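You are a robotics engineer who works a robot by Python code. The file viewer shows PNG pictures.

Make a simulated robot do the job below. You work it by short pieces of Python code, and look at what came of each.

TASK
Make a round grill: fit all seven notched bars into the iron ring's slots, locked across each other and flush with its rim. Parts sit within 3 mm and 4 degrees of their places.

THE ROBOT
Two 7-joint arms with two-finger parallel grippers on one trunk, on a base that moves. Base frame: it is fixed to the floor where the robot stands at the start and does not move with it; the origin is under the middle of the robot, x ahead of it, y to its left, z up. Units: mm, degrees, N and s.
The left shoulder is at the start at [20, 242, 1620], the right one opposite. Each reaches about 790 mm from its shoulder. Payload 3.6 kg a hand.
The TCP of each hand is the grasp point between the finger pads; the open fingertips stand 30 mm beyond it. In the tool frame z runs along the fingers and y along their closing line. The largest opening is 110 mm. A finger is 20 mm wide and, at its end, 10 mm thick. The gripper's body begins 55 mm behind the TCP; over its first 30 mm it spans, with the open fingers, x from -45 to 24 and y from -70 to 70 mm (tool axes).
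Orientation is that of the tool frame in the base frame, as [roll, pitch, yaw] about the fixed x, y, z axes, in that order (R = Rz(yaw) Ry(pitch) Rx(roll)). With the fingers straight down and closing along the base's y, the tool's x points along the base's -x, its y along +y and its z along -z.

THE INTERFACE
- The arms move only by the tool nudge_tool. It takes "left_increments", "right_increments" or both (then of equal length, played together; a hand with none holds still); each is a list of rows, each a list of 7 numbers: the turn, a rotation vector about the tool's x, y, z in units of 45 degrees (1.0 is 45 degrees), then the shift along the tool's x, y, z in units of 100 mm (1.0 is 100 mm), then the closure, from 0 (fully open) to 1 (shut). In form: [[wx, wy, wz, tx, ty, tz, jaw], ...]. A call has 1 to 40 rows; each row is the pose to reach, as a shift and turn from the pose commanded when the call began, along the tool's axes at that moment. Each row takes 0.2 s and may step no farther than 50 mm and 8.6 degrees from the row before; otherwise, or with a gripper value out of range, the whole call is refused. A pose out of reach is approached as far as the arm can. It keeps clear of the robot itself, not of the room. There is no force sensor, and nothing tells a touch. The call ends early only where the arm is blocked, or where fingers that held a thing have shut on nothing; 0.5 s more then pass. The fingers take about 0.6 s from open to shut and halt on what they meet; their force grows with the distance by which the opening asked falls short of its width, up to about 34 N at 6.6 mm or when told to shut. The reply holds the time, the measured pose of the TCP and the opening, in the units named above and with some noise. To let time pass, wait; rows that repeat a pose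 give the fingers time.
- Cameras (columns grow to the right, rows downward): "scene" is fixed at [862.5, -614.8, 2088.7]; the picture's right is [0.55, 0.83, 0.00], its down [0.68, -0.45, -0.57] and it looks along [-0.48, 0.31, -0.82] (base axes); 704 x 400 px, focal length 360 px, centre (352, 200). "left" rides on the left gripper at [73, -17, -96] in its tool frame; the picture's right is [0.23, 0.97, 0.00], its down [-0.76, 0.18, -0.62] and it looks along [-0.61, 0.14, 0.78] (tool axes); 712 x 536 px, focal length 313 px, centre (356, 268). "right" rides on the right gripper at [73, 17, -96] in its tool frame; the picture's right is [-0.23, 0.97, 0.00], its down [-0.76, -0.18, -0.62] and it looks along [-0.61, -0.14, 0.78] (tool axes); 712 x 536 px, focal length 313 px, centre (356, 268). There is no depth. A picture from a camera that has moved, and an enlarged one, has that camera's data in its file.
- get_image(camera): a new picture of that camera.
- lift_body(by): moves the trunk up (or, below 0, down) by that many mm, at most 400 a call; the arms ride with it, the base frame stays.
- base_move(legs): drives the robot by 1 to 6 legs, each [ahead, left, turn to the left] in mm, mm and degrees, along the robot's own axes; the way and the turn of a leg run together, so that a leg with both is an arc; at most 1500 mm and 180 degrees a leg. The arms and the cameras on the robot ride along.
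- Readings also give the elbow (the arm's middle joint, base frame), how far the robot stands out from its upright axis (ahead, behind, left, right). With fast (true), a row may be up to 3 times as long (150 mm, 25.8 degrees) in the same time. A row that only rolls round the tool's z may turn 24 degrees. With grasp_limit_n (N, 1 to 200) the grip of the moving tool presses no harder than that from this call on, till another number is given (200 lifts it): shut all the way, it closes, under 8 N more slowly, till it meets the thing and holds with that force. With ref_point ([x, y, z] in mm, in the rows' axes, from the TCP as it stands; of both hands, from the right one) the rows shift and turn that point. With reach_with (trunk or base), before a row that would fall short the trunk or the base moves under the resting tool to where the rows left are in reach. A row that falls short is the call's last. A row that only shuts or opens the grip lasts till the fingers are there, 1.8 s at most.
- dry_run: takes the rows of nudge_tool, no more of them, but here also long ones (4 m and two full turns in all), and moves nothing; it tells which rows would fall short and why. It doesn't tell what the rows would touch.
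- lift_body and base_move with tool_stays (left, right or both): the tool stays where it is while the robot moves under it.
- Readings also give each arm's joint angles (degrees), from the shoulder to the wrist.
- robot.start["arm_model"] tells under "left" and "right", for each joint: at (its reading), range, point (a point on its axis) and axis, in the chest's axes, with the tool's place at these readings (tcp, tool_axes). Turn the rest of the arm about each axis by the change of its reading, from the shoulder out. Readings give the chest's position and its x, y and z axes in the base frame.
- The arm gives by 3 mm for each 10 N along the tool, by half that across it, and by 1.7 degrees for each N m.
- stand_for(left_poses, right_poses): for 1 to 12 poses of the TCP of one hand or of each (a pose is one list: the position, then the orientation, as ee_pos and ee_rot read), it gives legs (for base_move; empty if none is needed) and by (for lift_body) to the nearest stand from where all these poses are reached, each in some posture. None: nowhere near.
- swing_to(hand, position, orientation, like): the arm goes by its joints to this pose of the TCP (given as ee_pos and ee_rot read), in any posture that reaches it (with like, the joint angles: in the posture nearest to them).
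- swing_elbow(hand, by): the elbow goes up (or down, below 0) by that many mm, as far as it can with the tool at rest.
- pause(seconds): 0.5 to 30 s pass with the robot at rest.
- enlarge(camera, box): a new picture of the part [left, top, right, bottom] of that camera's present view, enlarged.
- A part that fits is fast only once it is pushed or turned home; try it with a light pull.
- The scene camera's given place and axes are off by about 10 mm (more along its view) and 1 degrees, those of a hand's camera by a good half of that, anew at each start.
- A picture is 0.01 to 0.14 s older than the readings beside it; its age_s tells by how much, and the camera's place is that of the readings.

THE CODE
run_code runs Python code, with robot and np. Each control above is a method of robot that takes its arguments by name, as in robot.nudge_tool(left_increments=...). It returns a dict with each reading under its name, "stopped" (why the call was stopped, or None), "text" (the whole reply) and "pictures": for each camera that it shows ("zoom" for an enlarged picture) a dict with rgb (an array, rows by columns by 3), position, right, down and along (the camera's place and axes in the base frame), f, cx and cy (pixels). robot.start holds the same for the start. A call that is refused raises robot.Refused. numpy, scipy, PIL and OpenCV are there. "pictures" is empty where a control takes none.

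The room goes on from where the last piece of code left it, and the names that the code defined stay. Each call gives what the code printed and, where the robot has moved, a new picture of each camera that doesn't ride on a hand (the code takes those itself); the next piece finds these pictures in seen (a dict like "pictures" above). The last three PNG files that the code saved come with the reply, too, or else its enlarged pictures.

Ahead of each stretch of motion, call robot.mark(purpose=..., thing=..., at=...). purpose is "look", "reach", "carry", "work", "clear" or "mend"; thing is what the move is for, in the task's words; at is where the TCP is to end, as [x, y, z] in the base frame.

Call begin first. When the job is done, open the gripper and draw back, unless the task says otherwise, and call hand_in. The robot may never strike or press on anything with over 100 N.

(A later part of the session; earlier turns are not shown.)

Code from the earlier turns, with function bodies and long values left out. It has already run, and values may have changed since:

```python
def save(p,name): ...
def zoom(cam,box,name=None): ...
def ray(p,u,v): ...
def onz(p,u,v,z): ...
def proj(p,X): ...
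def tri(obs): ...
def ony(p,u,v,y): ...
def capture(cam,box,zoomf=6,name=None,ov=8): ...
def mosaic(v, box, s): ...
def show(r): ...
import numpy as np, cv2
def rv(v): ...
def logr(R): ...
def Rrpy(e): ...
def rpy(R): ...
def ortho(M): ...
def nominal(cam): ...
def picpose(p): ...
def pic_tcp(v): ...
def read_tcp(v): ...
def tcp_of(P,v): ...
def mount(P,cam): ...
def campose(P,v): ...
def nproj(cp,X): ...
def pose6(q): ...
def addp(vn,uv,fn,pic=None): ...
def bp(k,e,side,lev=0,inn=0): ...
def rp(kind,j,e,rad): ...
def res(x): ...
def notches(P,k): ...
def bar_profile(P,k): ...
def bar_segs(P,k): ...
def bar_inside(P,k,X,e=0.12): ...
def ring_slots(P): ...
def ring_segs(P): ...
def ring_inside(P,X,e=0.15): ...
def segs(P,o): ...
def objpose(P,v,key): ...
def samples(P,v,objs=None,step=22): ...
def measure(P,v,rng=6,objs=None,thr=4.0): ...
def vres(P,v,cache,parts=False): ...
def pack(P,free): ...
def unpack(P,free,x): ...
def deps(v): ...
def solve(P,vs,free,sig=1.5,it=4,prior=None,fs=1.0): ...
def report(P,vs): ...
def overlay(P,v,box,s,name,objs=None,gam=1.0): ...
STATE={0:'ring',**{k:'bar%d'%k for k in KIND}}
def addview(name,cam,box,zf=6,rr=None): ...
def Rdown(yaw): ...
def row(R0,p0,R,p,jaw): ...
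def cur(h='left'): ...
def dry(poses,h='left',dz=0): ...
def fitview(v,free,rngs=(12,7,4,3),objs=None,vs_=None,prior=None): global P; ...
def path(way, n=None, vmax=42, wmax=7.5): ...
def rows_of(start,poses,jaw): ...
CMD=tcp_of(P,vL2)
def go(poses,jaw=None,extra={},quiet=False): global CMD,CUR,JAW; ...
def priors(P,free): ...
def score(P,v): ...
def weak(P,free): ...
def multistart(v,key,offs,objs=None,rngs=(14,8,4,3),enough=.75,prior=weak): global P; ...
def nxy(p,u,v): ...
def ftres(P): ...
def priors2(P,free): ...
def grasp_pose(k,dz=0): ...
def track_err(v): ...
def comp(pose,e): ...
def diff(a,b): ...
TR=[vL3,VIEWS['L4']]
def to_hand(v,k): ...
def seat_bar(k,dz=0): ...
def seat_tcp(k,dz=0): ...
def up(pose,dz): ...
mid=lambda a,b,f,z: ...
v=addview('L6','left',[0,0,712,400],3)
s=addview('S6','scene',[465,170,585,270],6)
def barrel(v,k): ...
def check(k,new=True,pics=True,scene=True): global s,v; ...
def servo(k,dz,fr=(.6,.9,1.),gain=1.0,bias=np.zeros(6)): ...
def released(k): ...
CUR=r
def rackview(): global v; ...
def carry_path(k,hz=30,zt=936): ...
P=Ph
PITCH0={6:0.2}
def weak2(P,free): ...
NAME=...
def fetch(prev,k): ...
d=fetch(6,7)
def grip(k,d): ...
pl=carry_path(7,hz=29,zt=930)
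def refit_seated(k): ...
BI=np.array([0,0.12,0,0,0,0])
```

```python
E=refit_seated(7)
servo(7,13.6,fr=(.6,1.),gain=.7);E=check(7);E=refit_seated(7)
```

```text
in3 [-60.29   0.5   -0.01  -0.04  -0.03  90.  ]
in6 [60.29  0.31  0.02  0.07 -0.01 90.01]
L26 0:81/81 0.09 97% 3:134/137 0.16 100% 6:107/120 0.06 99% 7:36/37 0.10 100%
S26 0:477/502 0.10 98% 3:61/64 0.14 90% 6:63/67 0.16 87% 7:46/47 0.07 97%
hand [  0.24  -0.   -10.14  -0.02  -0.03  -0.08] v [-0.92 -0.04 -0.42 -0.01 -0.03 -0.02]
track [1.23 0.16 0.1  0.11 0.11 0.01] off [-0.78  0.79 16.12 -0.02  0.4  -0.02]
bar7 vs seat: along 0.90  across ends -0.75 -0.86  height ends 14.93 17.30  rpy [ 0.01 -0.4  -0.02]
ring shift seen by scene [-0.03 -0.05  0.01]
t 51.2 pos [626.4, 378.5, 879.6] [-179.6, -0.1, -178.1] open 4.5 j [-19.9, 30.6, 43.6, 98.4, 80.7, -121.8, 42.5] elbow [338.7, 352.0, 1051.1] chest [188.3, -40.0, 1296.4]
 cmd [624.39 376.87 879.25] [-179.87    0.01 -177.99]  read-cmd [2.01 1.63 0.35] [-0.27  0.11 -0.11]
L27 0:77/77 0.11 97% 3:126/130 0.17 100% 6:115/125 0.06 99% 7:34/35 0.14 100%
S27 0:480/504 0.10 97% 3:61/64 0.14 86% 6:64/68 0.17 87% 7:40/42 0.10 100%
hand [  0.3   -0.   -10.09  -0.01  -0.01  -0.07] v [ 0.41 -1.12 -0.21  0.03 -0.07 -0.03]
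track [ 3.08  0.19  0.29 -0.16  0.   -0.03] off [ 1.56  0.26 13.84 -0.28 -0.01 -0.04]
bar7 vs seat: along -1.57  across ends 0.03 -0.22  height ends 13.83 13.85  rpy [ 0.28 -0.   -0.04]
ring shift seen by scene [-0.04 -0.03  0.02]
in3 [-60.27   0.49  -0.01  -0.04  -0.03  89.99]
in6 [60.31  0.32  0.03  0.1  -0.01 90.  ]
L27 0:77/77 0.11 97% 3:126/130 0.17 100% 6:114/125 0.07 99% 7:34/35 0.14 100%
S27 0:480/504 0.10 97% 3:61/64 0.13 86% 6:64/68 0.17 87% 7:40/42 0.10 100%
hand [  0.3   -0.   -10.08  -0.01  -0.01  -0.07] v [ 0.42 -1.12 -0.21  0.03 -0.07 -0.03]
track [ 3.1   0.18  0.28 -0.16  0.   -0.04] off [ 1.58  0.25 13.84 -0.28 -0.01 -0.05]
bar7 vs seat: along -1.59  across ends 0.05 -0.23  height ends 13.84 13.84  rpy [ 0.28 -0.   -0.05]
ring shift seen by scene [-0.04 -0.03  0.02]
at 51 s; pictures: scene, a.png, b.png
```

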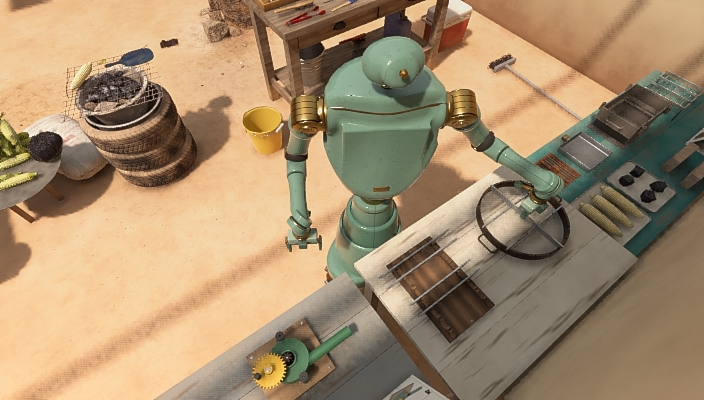

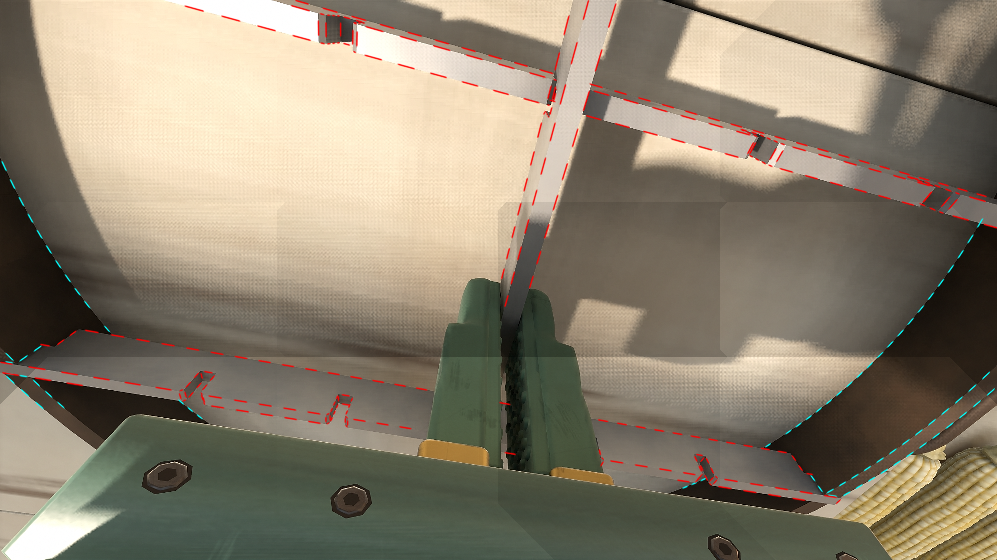

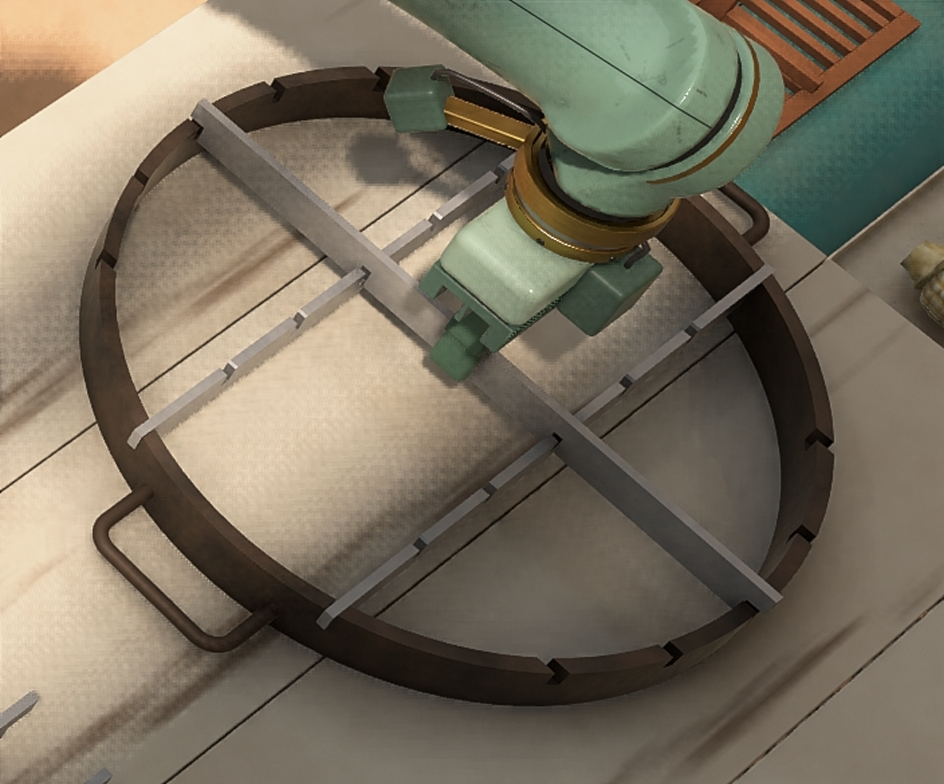

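```python
AM=robot.start['arm_model']['left']
def fk(q):
    R=np.eye(3);t=np.zeros(3);ax=[];pt=[]
    for a,p,q0,qi in zip(AM['axis'],AM['point'],AM['at'],q):
        a=np.array(a)/np.linalg.norm(a);p=np.array(p);ax.append(R@a);pt.append(R@p+t)
        Ri=rv(a*(qi-q0));t=t+R@(p-Ri@p);R=R@Ri
    return R@np.array(AM['tool_axes']).T,R@np.array(AM['tcp'])+t,np.array(ax),np.array(pt)
def jac(r):
    C=ortho(np.array(r['chest axes']).T);R,p,ax,pt=fk(r['left_joint angles'])
    return np.vstack([C@(np.cross(ax,p-pt).T)*np.pi/180,C@ax.T]),(C@R,C@p+r['chest position'])
pq=None
for w in TR:
    r=w['r'];q=np.array(r['left_joint angles']);J,T=jac(r);e=track_err(w)
    print(w['name'],'track',e,' true-fk',diff(tcp_of(P,w),T),' dq',None if pq is None else (q-pq).round(1));pq=q
print(J)
```

```text
L3 track [ 0.47 -0.7   0.2   0.19  0.29 -0.06]  true-fk [-0.21  1.26 -0.28  0.08  0.07 -0.02]  dq None
L4 track [ 0.44  1.69 -0.2   0.06  0.19  0.22]  true-fk [ 0.06  0.55  0.05 -0.03  0.04  0.  ]  dq [  2.5  -1.5  -3.3 -13.7  -5.2  15.1  -7. ]
L5 track [ 0.31  0.5   0.46  0.06  0.15 -0.23]  true-fk [-0.28 -0.08  0.18 -0.06  0.01 -0.03]  dq [ 0.1  0.  -0.1  0.   0.1 -0.1 -0.3]
L6 track [ 1.62  0.57 -0.46  0.38 -0.01  0.08]  true-fk [ 0.56  0.46  0.05 -0.05  0.    0.03]  dq [-55.5  38.3  41.2  23.   27.5  21.  -45.2]
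L7 track [1.28 0.64 0.02 0.29 0.13 0.09]  true-fk [ 0.24  0.53 -0.06 -0.02  0.04 -0.  ]  dq [ 0.8 -0.4 -0.6 -1.4  0.4  0.6 -1.3]
L8 track [ 1.09  0.46  0.48 -0.01 -0.14  0.06]  true-fk [ 0.49  0.44  0.2  -0.04 -0.    0.  ]  dq [ 2.  -1.2 -1.2 -3.  -0.8  1.8 -2.4]
L9 track [ 1.48  0.92 -0.13  0.1   0.16  0.05]  true-fk [ 0.36  0.69  0.23  0.02  0.04 -0.1 ]  dq [ 2.  -0.6 -1.2 -2.5 -0.4  0.3 -1. ]
L10 track [ 1.32  1.7   2.25  0.04  0.18 -0.  ]  true-fk [ 0.61 -1.29 -1.17 -0.11  0.03 -0.04]  dq [ 1.4 -0.6 -0.7 -2.3 -0.3  0.9 -1.7]
L11 track [ 1.17  1.57 -0.48  0.05  0.23  0.02]  true-fk [ 0.96 -0.11 -0.02 -0.07 -0.04  0.02]  dq [-0.6  0.2  0.1  1.   0.  -0.3  0.8]
L12 track [1.45 2.27 8.28 0.13 0.01 0.07]  true-fk [ 0.48 -1.32 -1.1  -0.11 -0.03  0.05]  dq [ 0.8 -0.2 -0.3 -1.1 -0.2  0.4 -0.7]
L13 track [ 1.62  0.64 -0.23  0.04  0.25  0.04]  true-fk [ 0.81  0.06  0.05 -0.02  0.01  0.05]  dq [-0.6  0.3  0.   1.2  0.2 -0.4  1. ]
L14 track [1.25 1.43 0.42 0.08 0.23 0.06]  true-fk [ 0.43 -0.47 -0.09 -0.08  0.02 -0.  ]  dq [ 0.1 -0.1  0.  -0.5 -0.1  0.3 -0.4]
L15 track [ 1.11  0.31 -0.   -0.15  0.14  0.04]  true-fk [ 1.27 -0.58  0.73 -0.06  0.01  0.11]  dq [ 70.1 -30.6 -22.5   4.7  10.2 -82.   74.5]
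L16 track [ 0.41  0.56 -2.1   0.17 -0.13  0.08]  true-fk [ 0.98 -0.71  0.71 -0.01 -0.01  0.05]  dq [ -2.9   0.5  -6.  -12.2 -17.5  28.3 -18.6]
L17 track [ 0.73  0.56 -1.63  0.19 -0.12  0.1 ]  true-fk [ 0.93 -0.4   0.35  0.05  0.01  0.02]  dq [ 0.1  0.   0.   0.   0.1 -0.1  0.1]
L18 track [ 1.12  0.19  0.06 -0.04 -0.03 -0.03]  true-fk [1.36 0.69 0.34 0.02 0.01 0.  ]  dq [-50.3  25.   61.7  23.   18.5  -5.1 -42.7]
L19 track [ 1.26  0.55 -0.05 -0.3  -0.16 -0.08]  true-fk [ 0.95  0.49 -0.13 -0.04  0.11 -0.02]  dq [ 0.7 -0.8 -0.9 -2.4 -3.1  3.5 -3.1]
L20 track [ 1.67  0.58  0.48 -0.22  0.18 -0.12]  true-fk [ 1.51  0.46  0.29 -0.02  0.01  0.05]  dq [ 0.5 -0.1 -0.9 -1.3 -1.1  1.  -0.8]
L21 track [ 1.86 -0.35  2.23 -0.22  0.11 -0.13]  true-fk [ 0.87 -0.79 -0.54  0.    0.08 -0.04]  dq [ 0.4 -0.5 -0.6 -1.2 -1.7  2.2 -1.5]
L22 track [ 2.22 -0.23  0.43 -0.15  0.06 -0.11]  true-fk [ 1.02 -1.17 -0.61 -0.05  0.02 -0.01]  dq [-0.2  0.1  0.1  0.   0.   0.1 -0.1]
L23 track [-0.32  0.99 -0.11  0.09  0.3   0.07]  true-fk [ 0.64 -1.18 -0.66 -0.08  0.09  0.09]  dq [ 58.2 -24.6 -60.  -35.  -15.3   7.   37.6]
L24 track [0.21 0.19 0.28 0.08 0.31 0.07]  true-fk [ 0.26 -1.32 -0.85  0.02  0.08 -0.07]  dq [ 0.5 -0.1  0.  -0.9 -0.1  0.5 -0.4]
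L25 track [ 2.04 -0.59 -0.58  0.15 -0.29  0.08]  true-fk [ 0.85 -2.3  -0.03  0.05 -0.02 -0.  ]  dq [-70.9  19.6  68.5  53.6  23.7 -16.3  61. ]
L26 track [1.23 0.16 0.1  0.11 0.11 0.01]  true-fk [ 0.59 -2.67 -0.15 -0.07 -0.05 -0.04]  dq [ 1.3 -1.1 -0.3 -2.2 -2.2  0.8 -2.4]
L27 track [ 3.1   0.18  0.28 -0.16  0.   -0.04]  true-fk [ 0.57 -2.11  0.31  0.05 -0.04  0.02]  dq [ 0.5 -0.2 -0.2 -0.6 -0.7  1.  -1. ]
[[ 6.3   4.84  1.44  2.59  0.08  2.18 -0.  ]
 [-3.61  3.65  4.5  -2.76 -3.28 -1.87 -0.  ]
 [ 2.67  5.43  3.41  3.97  0.02  0.01  0.  ]
 [-0.5   0.79  0.05  0.11 -0.99 -0.56  0.  ]
 [-0.87 -0.45 -0.61 -0.78 -0.02 -0.65  0.01]
 [ 0.   -0.4   0.79 -0.61 -0.14  0.5   1.  ]]
at 51 s; pictures: none, as the robot has not moved
```

```python
T=(rv([0.1,0,0.02])@CMD[0],CMD[1]+[-.5,-.1,0])
go([up(T,-.8),up(T,-2),up(T,-3.6),up(T,-5.4)],quiet=True);E=check(7);E=refit_seated(7)
```

```text
t 52.3 pos [627.3, 377.2, 873.6] [179.8, 0.0, -177.9] open 4.5 j [-19.9, 30.0, 43.2, 98.0, 79.1, -120.5, 41.6] elbow [340.2, 352.0, 1048.8] chest [188.4, -40.1, 1296.4]
 cmd [623.89 376.77 873.85] [-179.97    0.02 -177.97]  read-cmd [ 3.41  0.43 -0.25] [0.23 0.03 0.07]
L28 0:59/61 0.10 98% 3:131/135 0.19 98% 6:83/87 0.17 98% 7:32/32 0.14 100%
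S28 0:474/497 0.10 97% 3:59/63 0.15 88% 6:62/66 0.17 85% 7:38/39 0.12 97%
hand [ 0.24  0.01 -9.87 -0.01 -0.05 -0.05] v [-0.67 -0.3  -0.16 -0.07 -0.02 -0.07]
track [ 2.11  0.42 -0.5   0.08  0.01  0.03] off [0.15 0.38 7.87 0.06 0.04 0.06]
bar7 vs seat: along -0.15  across ends -0.58 -0.22  height ends 7.76 7.98  rpy [-0.06 -0.04  0.06]
ring shift seen by scene [-0.03 -0.05  0.02]
in3 [-60.29   0.38  -0.02  -0.06  -0.04  90.02]
in6 [60.28  0.32  0.02  0.4  -0.02 90.03]
L28 0:59/61 0.08 98% 3:130/135 0.19 99% 6:83/87 0.17 98% 7:32/32 0.17 100%
S28 0:472/495 0.10 97% 3:59/63 0.14 88% 6:62/67 0.22 83% 7:37/39 0.13 97%
hand [ 0.23  0.01 -9.82 -0.01 -0.06 -0.05] v [-0.69 -0.38 -0.17 -0.06 -0.01 -0.04]
track [ 2.1   0.35 -0.52  0.09  0.01  0.06] off [0.15 0.3  7.91 0.07 0.06 0.09]
bar7 vs seat: along -0.14  across ends -0.61 -0.05  height ends 7.75 8.07  rpy [-0.07 -0.05  0.09]
ring shift seen by scene [-0.03 -0.05  0.01]
at 52 s; pictures: scene, a.png, b.png
```

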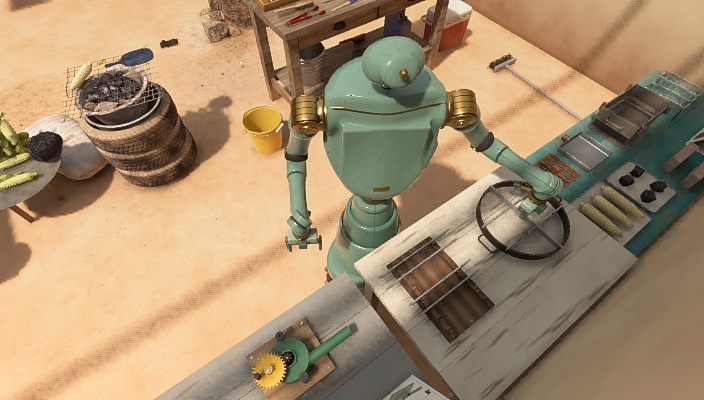

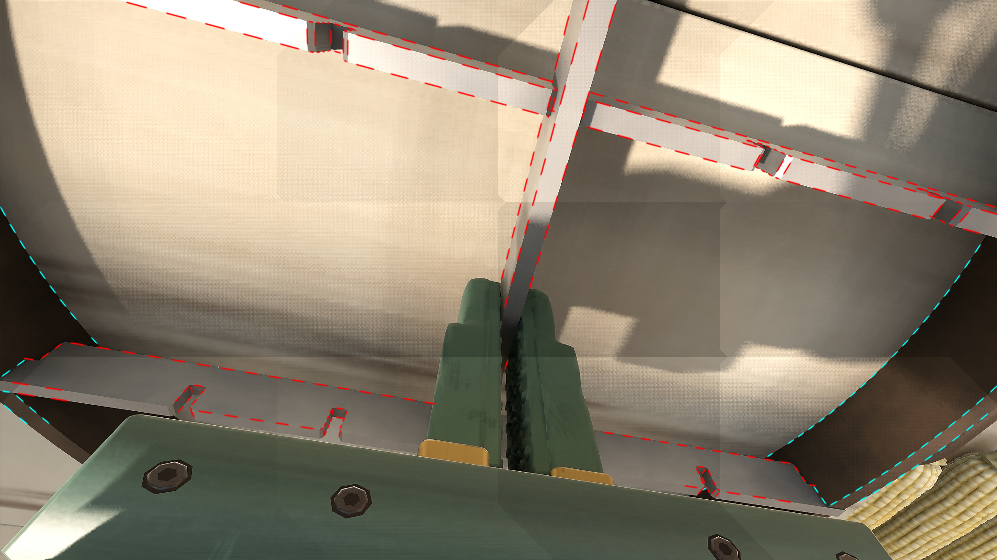

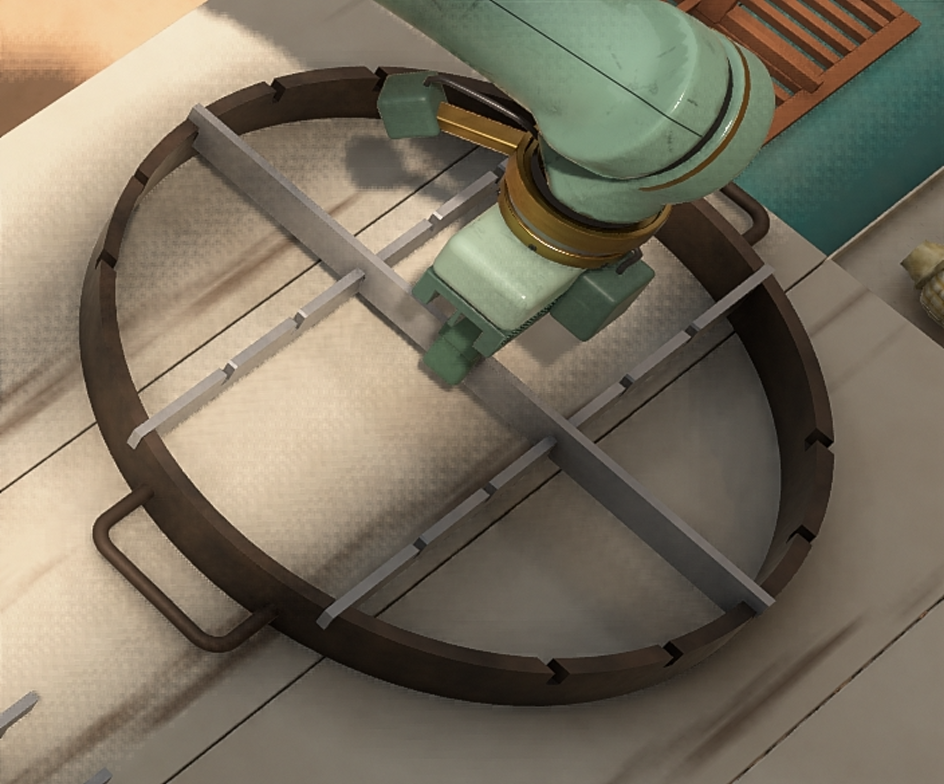

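```python
robot.mark(purpose='work',thing='press the longest cross bar home, flush with the rim',at=seat_tcp(7)[1].round().tolist())
servo(7,-5,fr=(.3,.62,1.),gain=.4);E=check(7)
```

```text
t 53.3 pos [626.4, 377.5, 865.9] [179.7, 0.0, -177.9] open 4.5 j [-19.4, 29.6, 42.5, 96.8, 77.2, -118.7, 40.1] elbow [338.1, 348.3, 1047.9] chest [186.3, -42.4, 1297.1]
 cmd [623.83 376.65 860.94] [-179.94    0.04 -178.01]  read-cmd [2.57 0.85 4.96] [0.36 0.05 0.11]
L29 0:45/45 0.12 100% 3:132/134 0.22 99% 6:52/53 0.32 98% 7:31/31 0.08 100%
S29 0:470/498 0.10 98% 3:60/61 0.33 86% 6:63/67 0.21 90% 7:37/37 0.13 97%
hand [  0.22  -0.01 -10.33  -0.01  -0.07  -0.1 ] v [-0.22 -0.1  -0.23 -0.11 -0.05 -0.05]
track [ 1.82  0.14  4.69  0.22 -0.03  0.07] off [-0.18  0.01 -0.3   0.16 -0.    0.01]
bar7 vs seat: along 0.17  across ends -0.11 -0.04  height ends -0.27 -0.33  rpy [-0.16  0.01  0.01]
ring shift seen by scene [-0.02 -0.06  0.01]
at 53 s; pictures: scene, a.png, b.png
```

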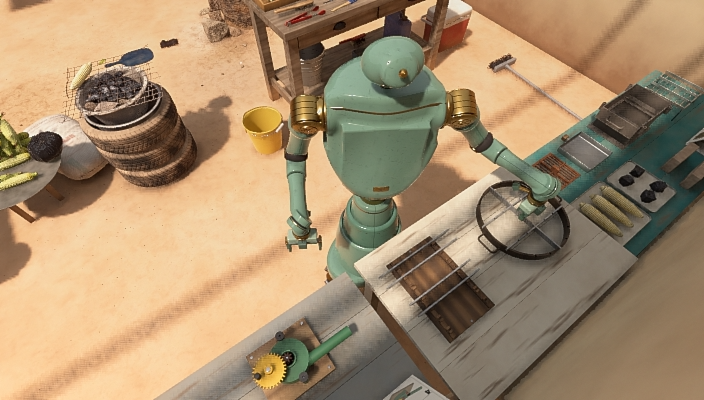

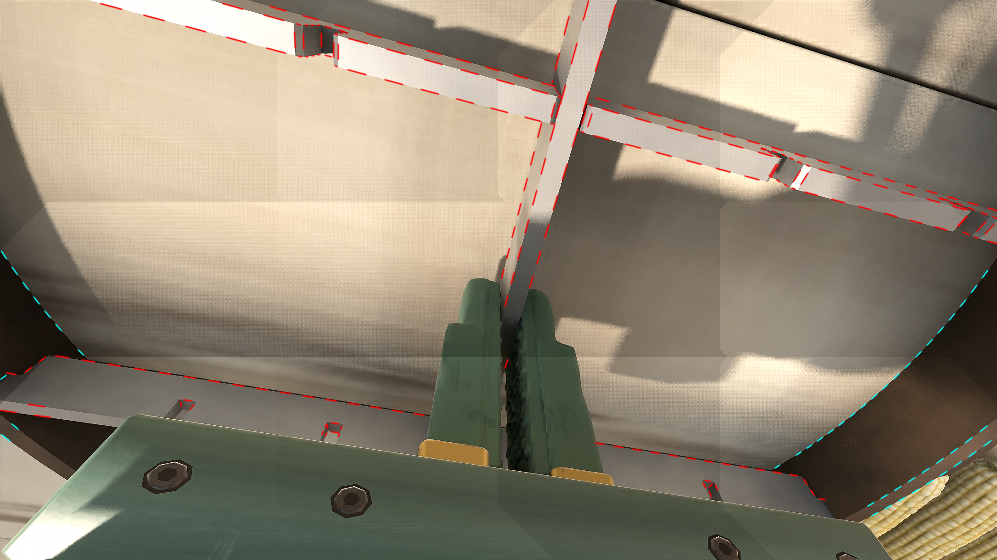

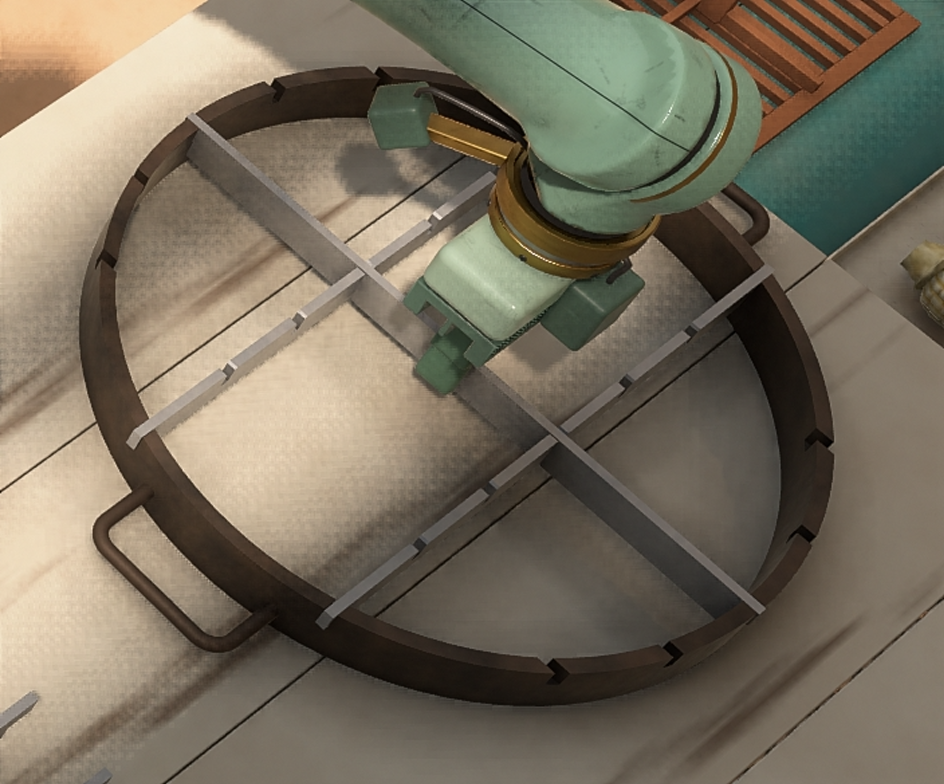

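```python
E=refit_seated(7)
robot.mark(purpose='work',thing='light pull on the longest cross bar',at=seat_tcp(7,1.5)[1].round().tolist())
T=up(CMD,4.8)
go([up(T,-1.5),up(T,1.8)],quiet=True);E=check(7,pics=False);E=refit_seated(7);save(mosaic(s,[466,172,584,270],5),'b.png')
```

```text
in3 [-60.23   0.02   0.01  -0.02  -0.04  90.02]
in6 [60.25  0.14  0.02  0.2  -0.   90.02]
L29 0:46/46 0.10 100% 3:132/135 0.20 99% 6:52/53 0.04 100% 7:30/30 0.08 100%
S29 0:470/498 0.10 98% 3:60/61 0.17 88% 6:63/67 0.15 90% 7:37/37 0.08 97%
hand [  0.24  -0.   -10.06  -0.01  -0.06  -0.08] v [-0.15 -0.44 -0.22 -0.05 -0.04 -0.04]
track [ 1.89 -0.19  4.7   0.27 -0.01  0.09] off [-0.13 -0.34 -0.02  0.22  0.01  0.05]
bar7 vs seat: along 0.14  across ends 0.10 0.40  height ends -0.02 -0.02  rpy [-0.22 -0.    0.05]
ring shift seen by scene [-0.02 -0.06  0.01]
t 54.0 pos [625.2, 376.5, 868.8] [179.8, 0.1, -177.9] open 4.5 j [-20.0, 29.6, 42.9, 97.6, 77.9, -119.1, 40.5] elbow [338.1, 346.8, 1048.9] chest [187.9, -41.5, 1296.5]
 cmd [623.83 376.65 867.54] [-179.94    0.04 -178.01]  read-cmd [ 1.37 -0.15  1.26] [ 0.27 -0.05  0.11]
LOW SCORE 0.7991803278688525
L30 0:49/50 0.30 79% 3:133/135 0.22 100% 6:58/59 1.14 79% 7:31/31 0.10 100%
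S30 0:473/496 0.10 97% 3:59/62 0.32 86% 6:62/66 0.93 88% 7:33/38 0.14 96%
hand [  0.25  -0.01 -10.4   -0.    -0.13  -0.11] v [ 0.49 -0.13 -0.43 -0.13 -0.08 -0.03]
track [ 1.37 -0.14  0.28  0.05 -0.13  0.06] off [-0.65 -0.28  1.82 -0.01 -0.04 -0.  ]
bar7 vs seat: along 0.64  across ends 0.28 0.25  height ends 1.94 1.70  rpy [ 0.01  0.04 -0.  ]
ring shift seen by scene [-0.04 -0.06 -0.02]
in3 [-60.48  -0.06   0.01  -0.03  -0.05  90.03]
in6 [59.55  0.01  0.02  0.23 -0.   90.03]
L30 0:50/50 0.09 98% 3:133/135 0.21 100% 6:59/59 0.13 100% 7:31/31 0.04 100%
S30 0:471/494 0.10 97% 3:61/62 0.15 86% 6:66/69 0.15 84% 7:35/40 0.14 97%
hand [  0.24  -0.01 -10.23  -0.01  -0.1   -0.1 ] v [ 0.27 -0.25 -0.55 -0.07 -0.03 -0.01]
track [ 1.15 -0.27  0.16  0.11 -0.07  0.08] off [-0.86 -0.41  1.86  0.05 -0.01  0.02]
bar7 vs seat: along 0.87  across ends 0.29 0.43  height ends 1.90 1.83  rpy [-0.05  0.01  0.02]
ring shift seen by scene [-0.04 -0.06 -0.01]
at 54 s; pictures: scene, b.png
```

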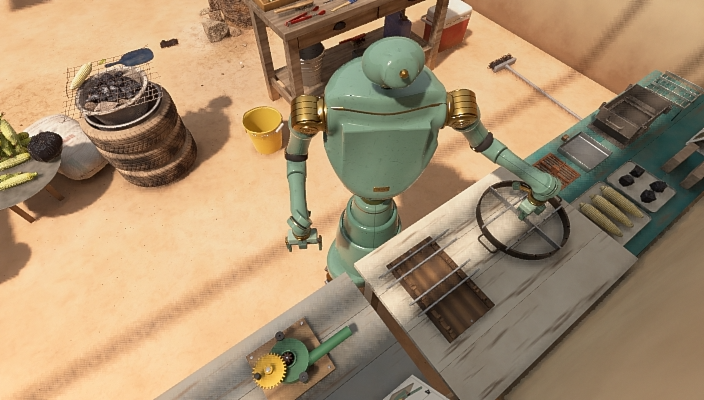

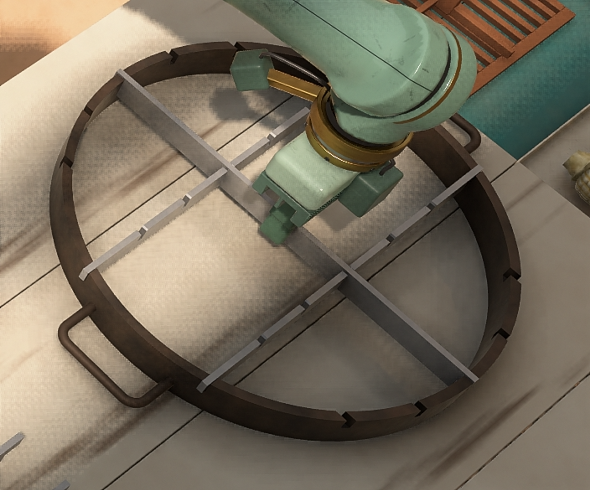

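```python
robot.mark(purpose='work',thing='press the longest cross bar home, flush with the rim',at=seat_tcp(7)[1].round().tolist())
T=(CMD[0],CMD[1]+[.3,.15,0])
go([up(T,-1.8),up(T,-3.5)],quiet=True)
import io,contextlib
def check2(k,pics=True):
    with contextlib.redirect_stdout(io.StringIO()): check(k,pics=False)
    E=refit_seated(k)
    if pics:
        overlay(P,v,[0,0,712,400],1.2,'a.png');save(mosaic(s,[466,172,584,270],7),'b.png')
    return E
E=check2(7)
```

```text
t 54.8 pos [625.7, 377.6, 865.9] [179.9, 0.1, -177.9] open 4.5 j [-19.6, 29.6, 42.6, 96.9, 77.4, -118.5, 40.0] elbow [336.7, 349.1, 1045.6] chest [187.4, -41.9, 1296.7]
 cmd [624.13 376.8  864.04] [-179.94    0.04 -178.01]  read-cmd [1.57 0.8  1.86] [ 0.17 -0.05  0.11]
in3 [-60.45  -0.04  -0.01  -0.07  -0.04  90.01]
in6 [59.62 -0.    0.01  0.37 -0.   90.02]
L31 0:46/46 0.10 100% 3:129/132 0.21 100% 6:55/56 0.21 100% 7:29/30 0.07 100%
S31 0:467/494 0.10 97% 3:63/63 0.17 92% 6:66/70 0.17 86% 7:36/36 0.10 100%
hand [  0.24   0.   -10.11  -0.01  -0.09  -0.06] v [-0.34  0.04  0.01 -0.04 -0.    0.01]
track [ 1.67 -0.01  1.61  0.09 -0.08  0.14] off [-0.04 -0.01 -0.07  0.04 -0.03  0.13]
bar7 vs seat: along 0.03  across ends -0.38 0.37  height ends 0.03 -0.17  rpy [-0.04  0.03  0.13]
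ring shift seen by scene [-0.03 -0.06  0.01]
at 55 s; pictures: scene, a.png, b.png
```

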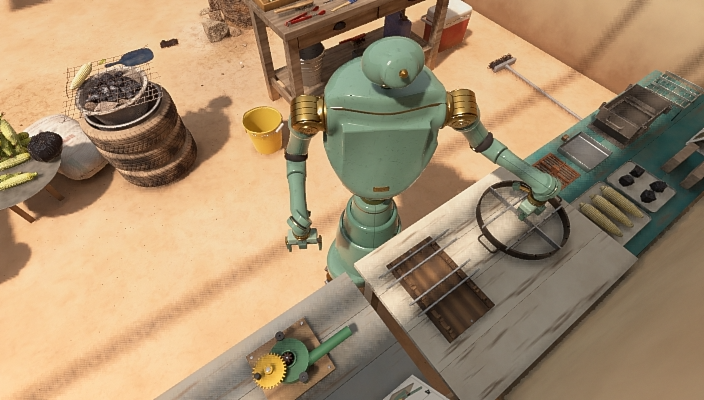

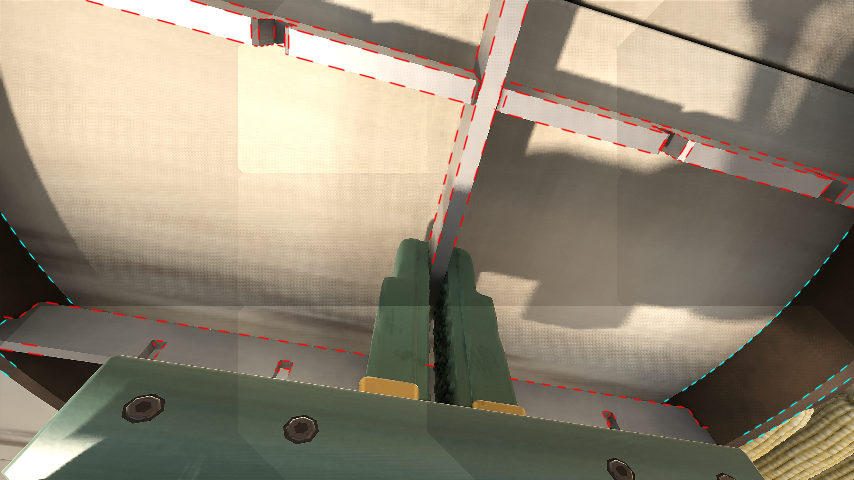

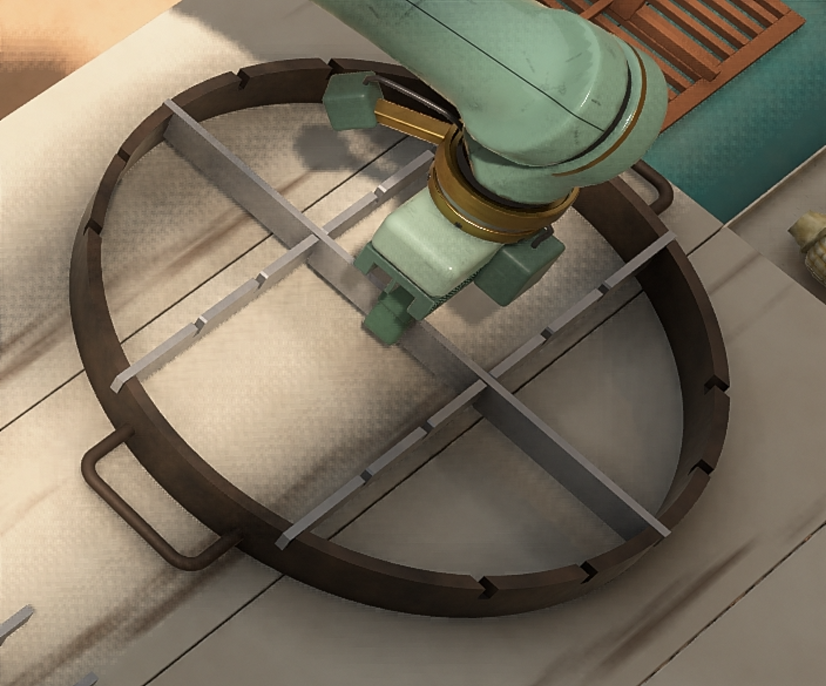

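```python
EG=np.array([0.4,0.6,-0.4,0.1,0.1,0.05])
d=fetch(7,2)
```

```text
18 every row is in reach
t 55.7 pos [624.5, 378.5, 865.1] [179.9, 0.1, -177.9] open 26.1 j [-19.6, 29.6, 42.6, 96.5, 77.1, -118.1, 39.6] elbow [336.7, 349.1, 1045.6] chest [187.5, -40.0, 1296.5]
 cmd [624.13 376.8  864.04] [-179.94    0.04 -178.01]  read-cmd [0.37 1.7  1.06] [ 0.17 -0.05  0.11]
t 59.7 pos [559.9, -89.9, 873.6] [-179.8, 0.0, 91.7] open 26.1 j [23.3, 22.0, -42.9, 104.6, 76.5, -129.2, 34.4] elbow [474.6, 184.3, 1022.5] chest [187.8, -41.3, 1297.8]
 cmd [559.04 -91.34 873.03] [179.9    0.1   91.89]  read-cmd [0.86 1.44 0.57] [ 0.09  0.3  -0.19]
score 0.9375 [ 0.63 -0.36  0.62 -0.06 -0.04  0.05]
L32 1:64/67 0.14 93% 2:62/62 0.08 100% 4:68/70 0.08 98% 5:41/41 0.04 100%
track [ 1.07  0.21  0.91 -0.03  0.19 -0.18]
off [ 0.67 -0.39  1.31 -0.13  0.09 -0.23]
at 60 s; pictures: scene, a.png
```

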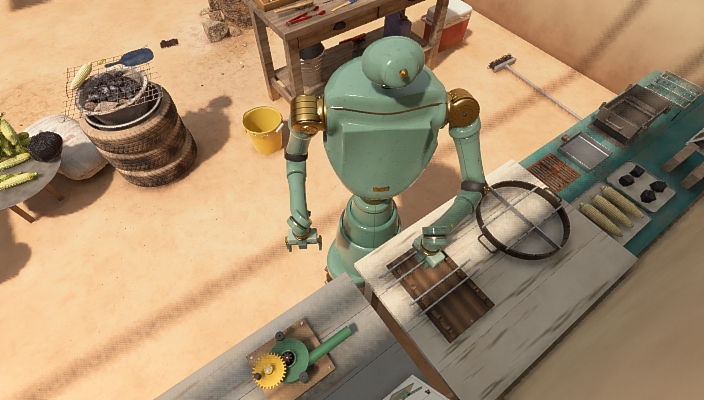

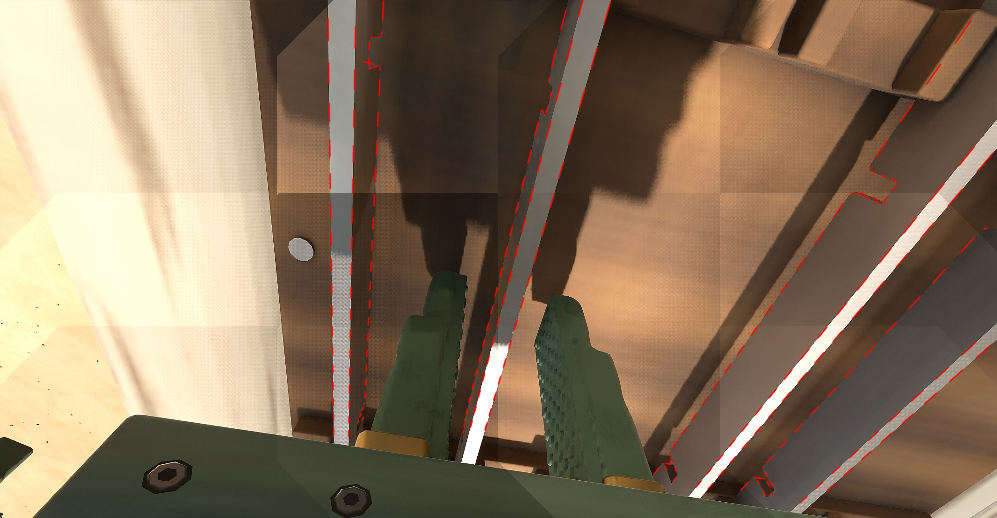

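```python
grip(2,d*0)
ES=np.array([1.8,-0.05,-0.1,0.08,-0.04,0.05])
def carry(k):
    assert 3.5<CUR['left_opening']<6
    pl=carry_path(k,hz=29,zt=927);t=robot.dry_run(left_increments=rows_of(CMD,pl,1))['text'];print(len(pl),t)
    assert t.startswith('every')
    robot.mark(purpose='carry',thing=NAME[k]+' to its slots in the ring',at=seat_tcp(k)[1].round().tolist())
    go(pl,quiet=True);return check2(k)
E=carry(2)
```

```text
t 60.3 pos [559.9, -89.8, 874.1] [-179.8, 0.0, 91.8] open 4.6 j [23.3, 22.0, -42.9, 104.7, 76.6, -129.4, 34.6] elbow [479.9, 181.7, 1027.5] chest [187.8, -41.3, 1297.8]
 cmd [559.04 -91.34 873.03] [179.9    0.1   91.89]  read-cmd [0.86 1.54 1.07] [ 0.09  0.3  -0.09]
score 0.9441340782122905 [ 0.66 -0.38  0.54 -0.05 -0.03  0.07]
L33 1:66/67 0.16 95% 4:68/70 0.06 98% 5:41/42 0.05 100%
track [ 1.11  0.27  1.32 -0.01  0.21 -0.06]
if unmoved [  0.37   0.68 -10.72  -0.13  -0.11   0.11]
hand [  0.23   0.   -11.32   0.    -0.06   0.  ]
L33 2:39/39 0.16 97%
20 every row is in reach
t 64.8 pos [624.2, 430.4, 897.6] [-179.9, -0.3, -178.2] open 4.7 j [-37.7, 45.1, 43.6, 93.4, 90.0, -103.2, 37.4] elbow [337.0, 423.6, 1128.9] chest [188.0, -40.9, 1297.6]
 cmd [622.27 428.82 896.03] [-179.92    0.02 -178.11]  read-cmd [1.93 1.58 1.57] [-0.03  0.32 -0.09]
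in3 [-60.3   -0.01  -0.08  -0.06  -0.05  90.  ]
in6 [59.67 -0.02  0.06  0.   -0.02 90.02]
in7 [   0.05   -0.02    0.      0.06   -0.   -179.9 ]
L34 0:123/124 0.09 97% 3:104/105 0.13 98% 6:97/110 0.09 97% 7:61/62 0.06 100% 2:35/36 0.14 100%
S34 0:496/515 0.10 97% 3:64/65 0.17 89% 6:65/68 0.18 86% 7:39/39 0.05 100% 2:45/48 0.10 97%
hand [  0.2    0.   -10.77  -0.01  -0.13  -0.07] v [-0.62 -1.03  0.63  0.   -0.06 -0.  ]
track [ 1.7   0.21  2.11 -0.07  0.2  -0.11] off [-0.06  0.26 31.76 -0.14  0.3  -0.23]
bar2 vs seat: along 0.17  across ends 0.45 -0.88  height ends 30.88 32.64  rpy [ 0.13 -0.31 -0.23]
ring shift seen by scene [-0.04 -0.04  0.02]
at 65 s; pictures: scene, a.png, b.png
```

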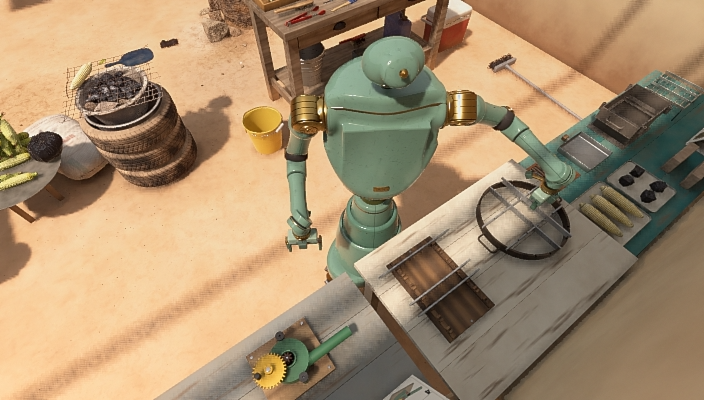

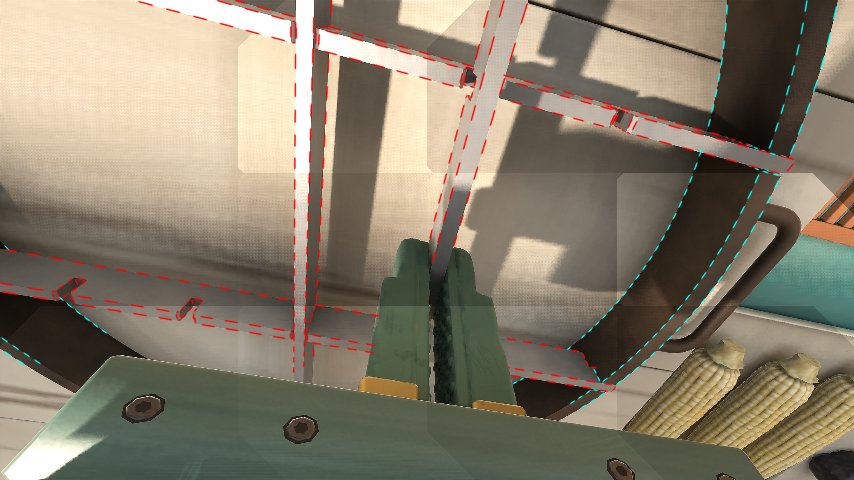

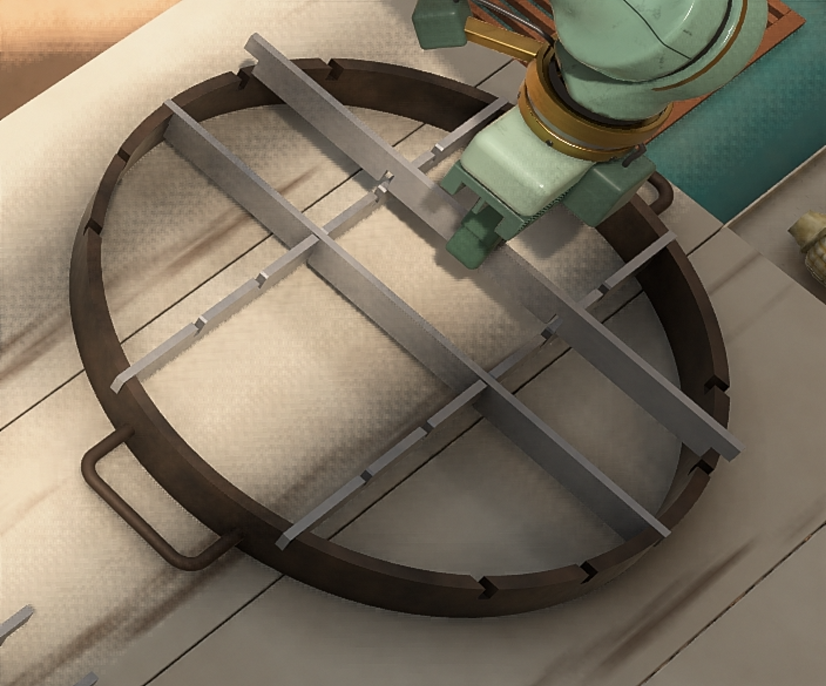

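```python
OBS=[track_err(v)]
def aim(k,zs,w0=1.0,bias=(0,0)):
    e=(w0*ES+np.sum(OBS,0))/(w0+len(OBS));e[2]=(2*ES[2]+np.sum(OBS,0)[2])/(2+len(OBS))
    T=comp(seat_tcp(k),e);T=(T[0],T[1]+[bias[0],bias[1],0])
    return go([up(T,z) for z in zs],quiet=True)
aim(2,[27,22,17.5,15.2],bias=(-.15,0));E=check2(2);OBS.append(track_err(v))
```

```text
t 66.0 pos [624.6, 429.8, 882.6] [179.7, 0.1, -178.3] open 4.7 j [-35.1, 43.5, 41.8, 91.7, 86.7, -101.9, 35.6] elbow [339.2, 415.6, 1116.9] chest [187.9, -42.9, 1296.8]
 cmd [622.13 428.69 880.94] [-179.98    0.21 -177.96]  read-cmd [2.47 1.11 1.66] [ 0.32  0.12 -0.34]
in3 [-60.32   0.03  -0.08  -0.05  -0.04  90.  ]
in6 [59.67 -0.02  0.06  0.06 -0.01 90.02]
in7 [   0.04   -0.01   -0.      0.06    0.01 -179.9 ]
L35 0:102/104 0.09 97% 3:108/108 0.14 97% 6:89/102 0.09 97% 7:58/60 0.09 98% 2:35/36 0.09 100%
S35 0:486/519 0.10 98% 3:63/63 0.16 87% 6:62/66 0.19 88% 7:39/39 0.06 100% 2:46/46 0.13 95%
hand [  0.2   -0.01 -11.04  -0.01  -0.12  -0.09] v [ 0.27 -1.19 -0.21 -0.    0.01  0.01]
track [ 2.27  0.14  1.09  0.25  0.11 -0.26] off [ 0.37  0.07 15.39  0.24  0.03 -0.25]
bar2 vs seat: along -0.36  across ends 0.57 -0.87  height ends 15.33 15.45  rpy [-0.24 -0.02 -0.25]
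ring shift seen by scene [-0.04 -0.05  0.03]
at 66 s; pictures: scene, a.png, b.png
```

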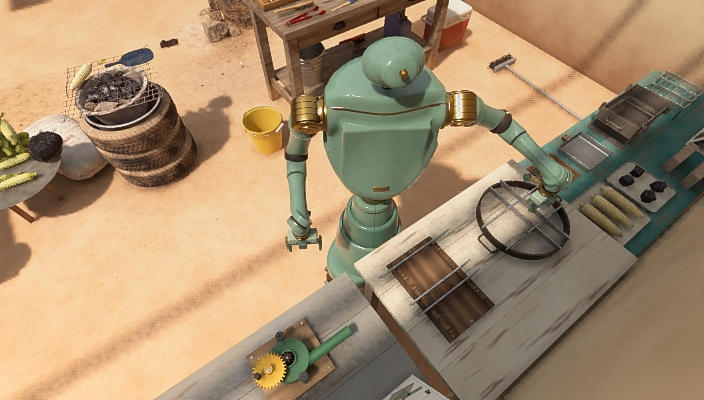

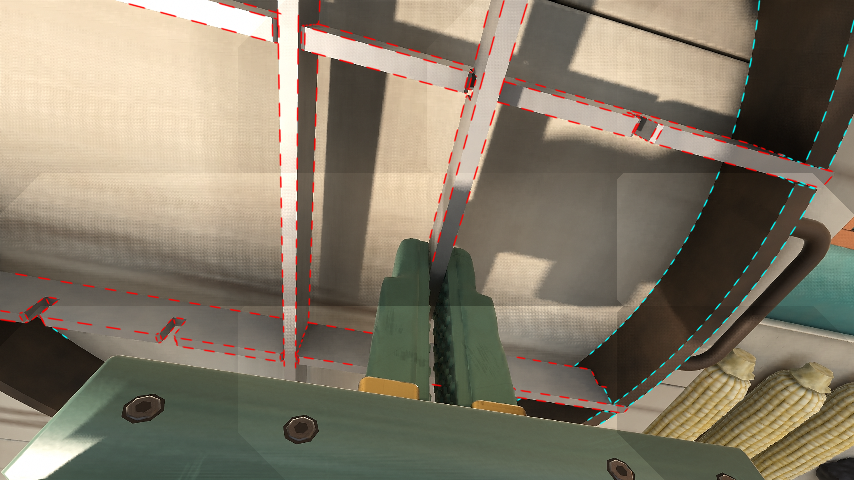

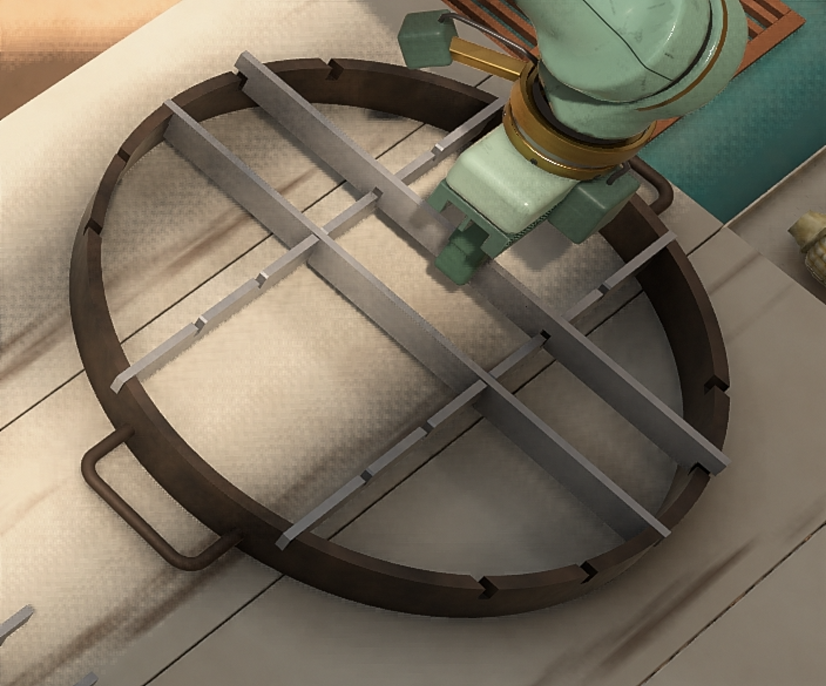

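```python
T=(rv([0,0,0.17])@CMD[0],CMD[1]+[-.3,-.05,0])
go([up(T,-.9),up(T,-2.2),up(T,-3.8),up(T,-5.4)],quiet=True);E=check2(2)
```

```text
t 67.2 pos [623.9, 428.8, 875.3] [179.7, -0.1, -177.9] open 4.7 j [-34.5, 43.3, 41.0, 91.0, 85.9, -101.2, 35.4] elbow [337.3, 411.0, 1115.2] chest [187.8, -42.8, 1296.8]
 cmd [621.83 428.64 875.54] [-179.98    0.21 -177.79]  read-cmd [ 2.07  0.16 -0.24] [ 0.31  0.32 -0.11]
in3 [-60.3   -0.03  -0.07   0.01  -0.04  90.01]
in6 [59.66 -0.05  0.04  0.08 -0.02 90.02]
in7 [   0.03   -0.03    0.02    0.06   -0.   -179.89]
L36 0:94/95 0.11 95% 3:110/110 0.16 96% 6:76/83 0.09 97% 7:60/60 0.08 98% 2:31/31 0.14 100%
S36 0:484/512 0.10 97% 3:61/62 0.17 85% 6:62/65 0.19 85% 7:38/39 0.06 100% 2:39/40 0.12 100%
hand [  0.19   0.   -10.6   -0.01  -0.06  -0.07] v [-0.52 -0.49  0.08 -0.03 -0.06  0.  ]
track [ 1.84 -0.44  0.58  0.27  0.25 -0.06] off [-0.36 -0.57  9.91  0.27  0.1   0.14]
bar2 vs seat: along 0.42  across ends 0.05 0.86  height ends 9.65 10.18  rpy [-0.28 -0.09  0.14]
ring shift seen by scene [-0.04 -0.05  0.02]
at 67 s; pictures: scene, a.png, b.png
```

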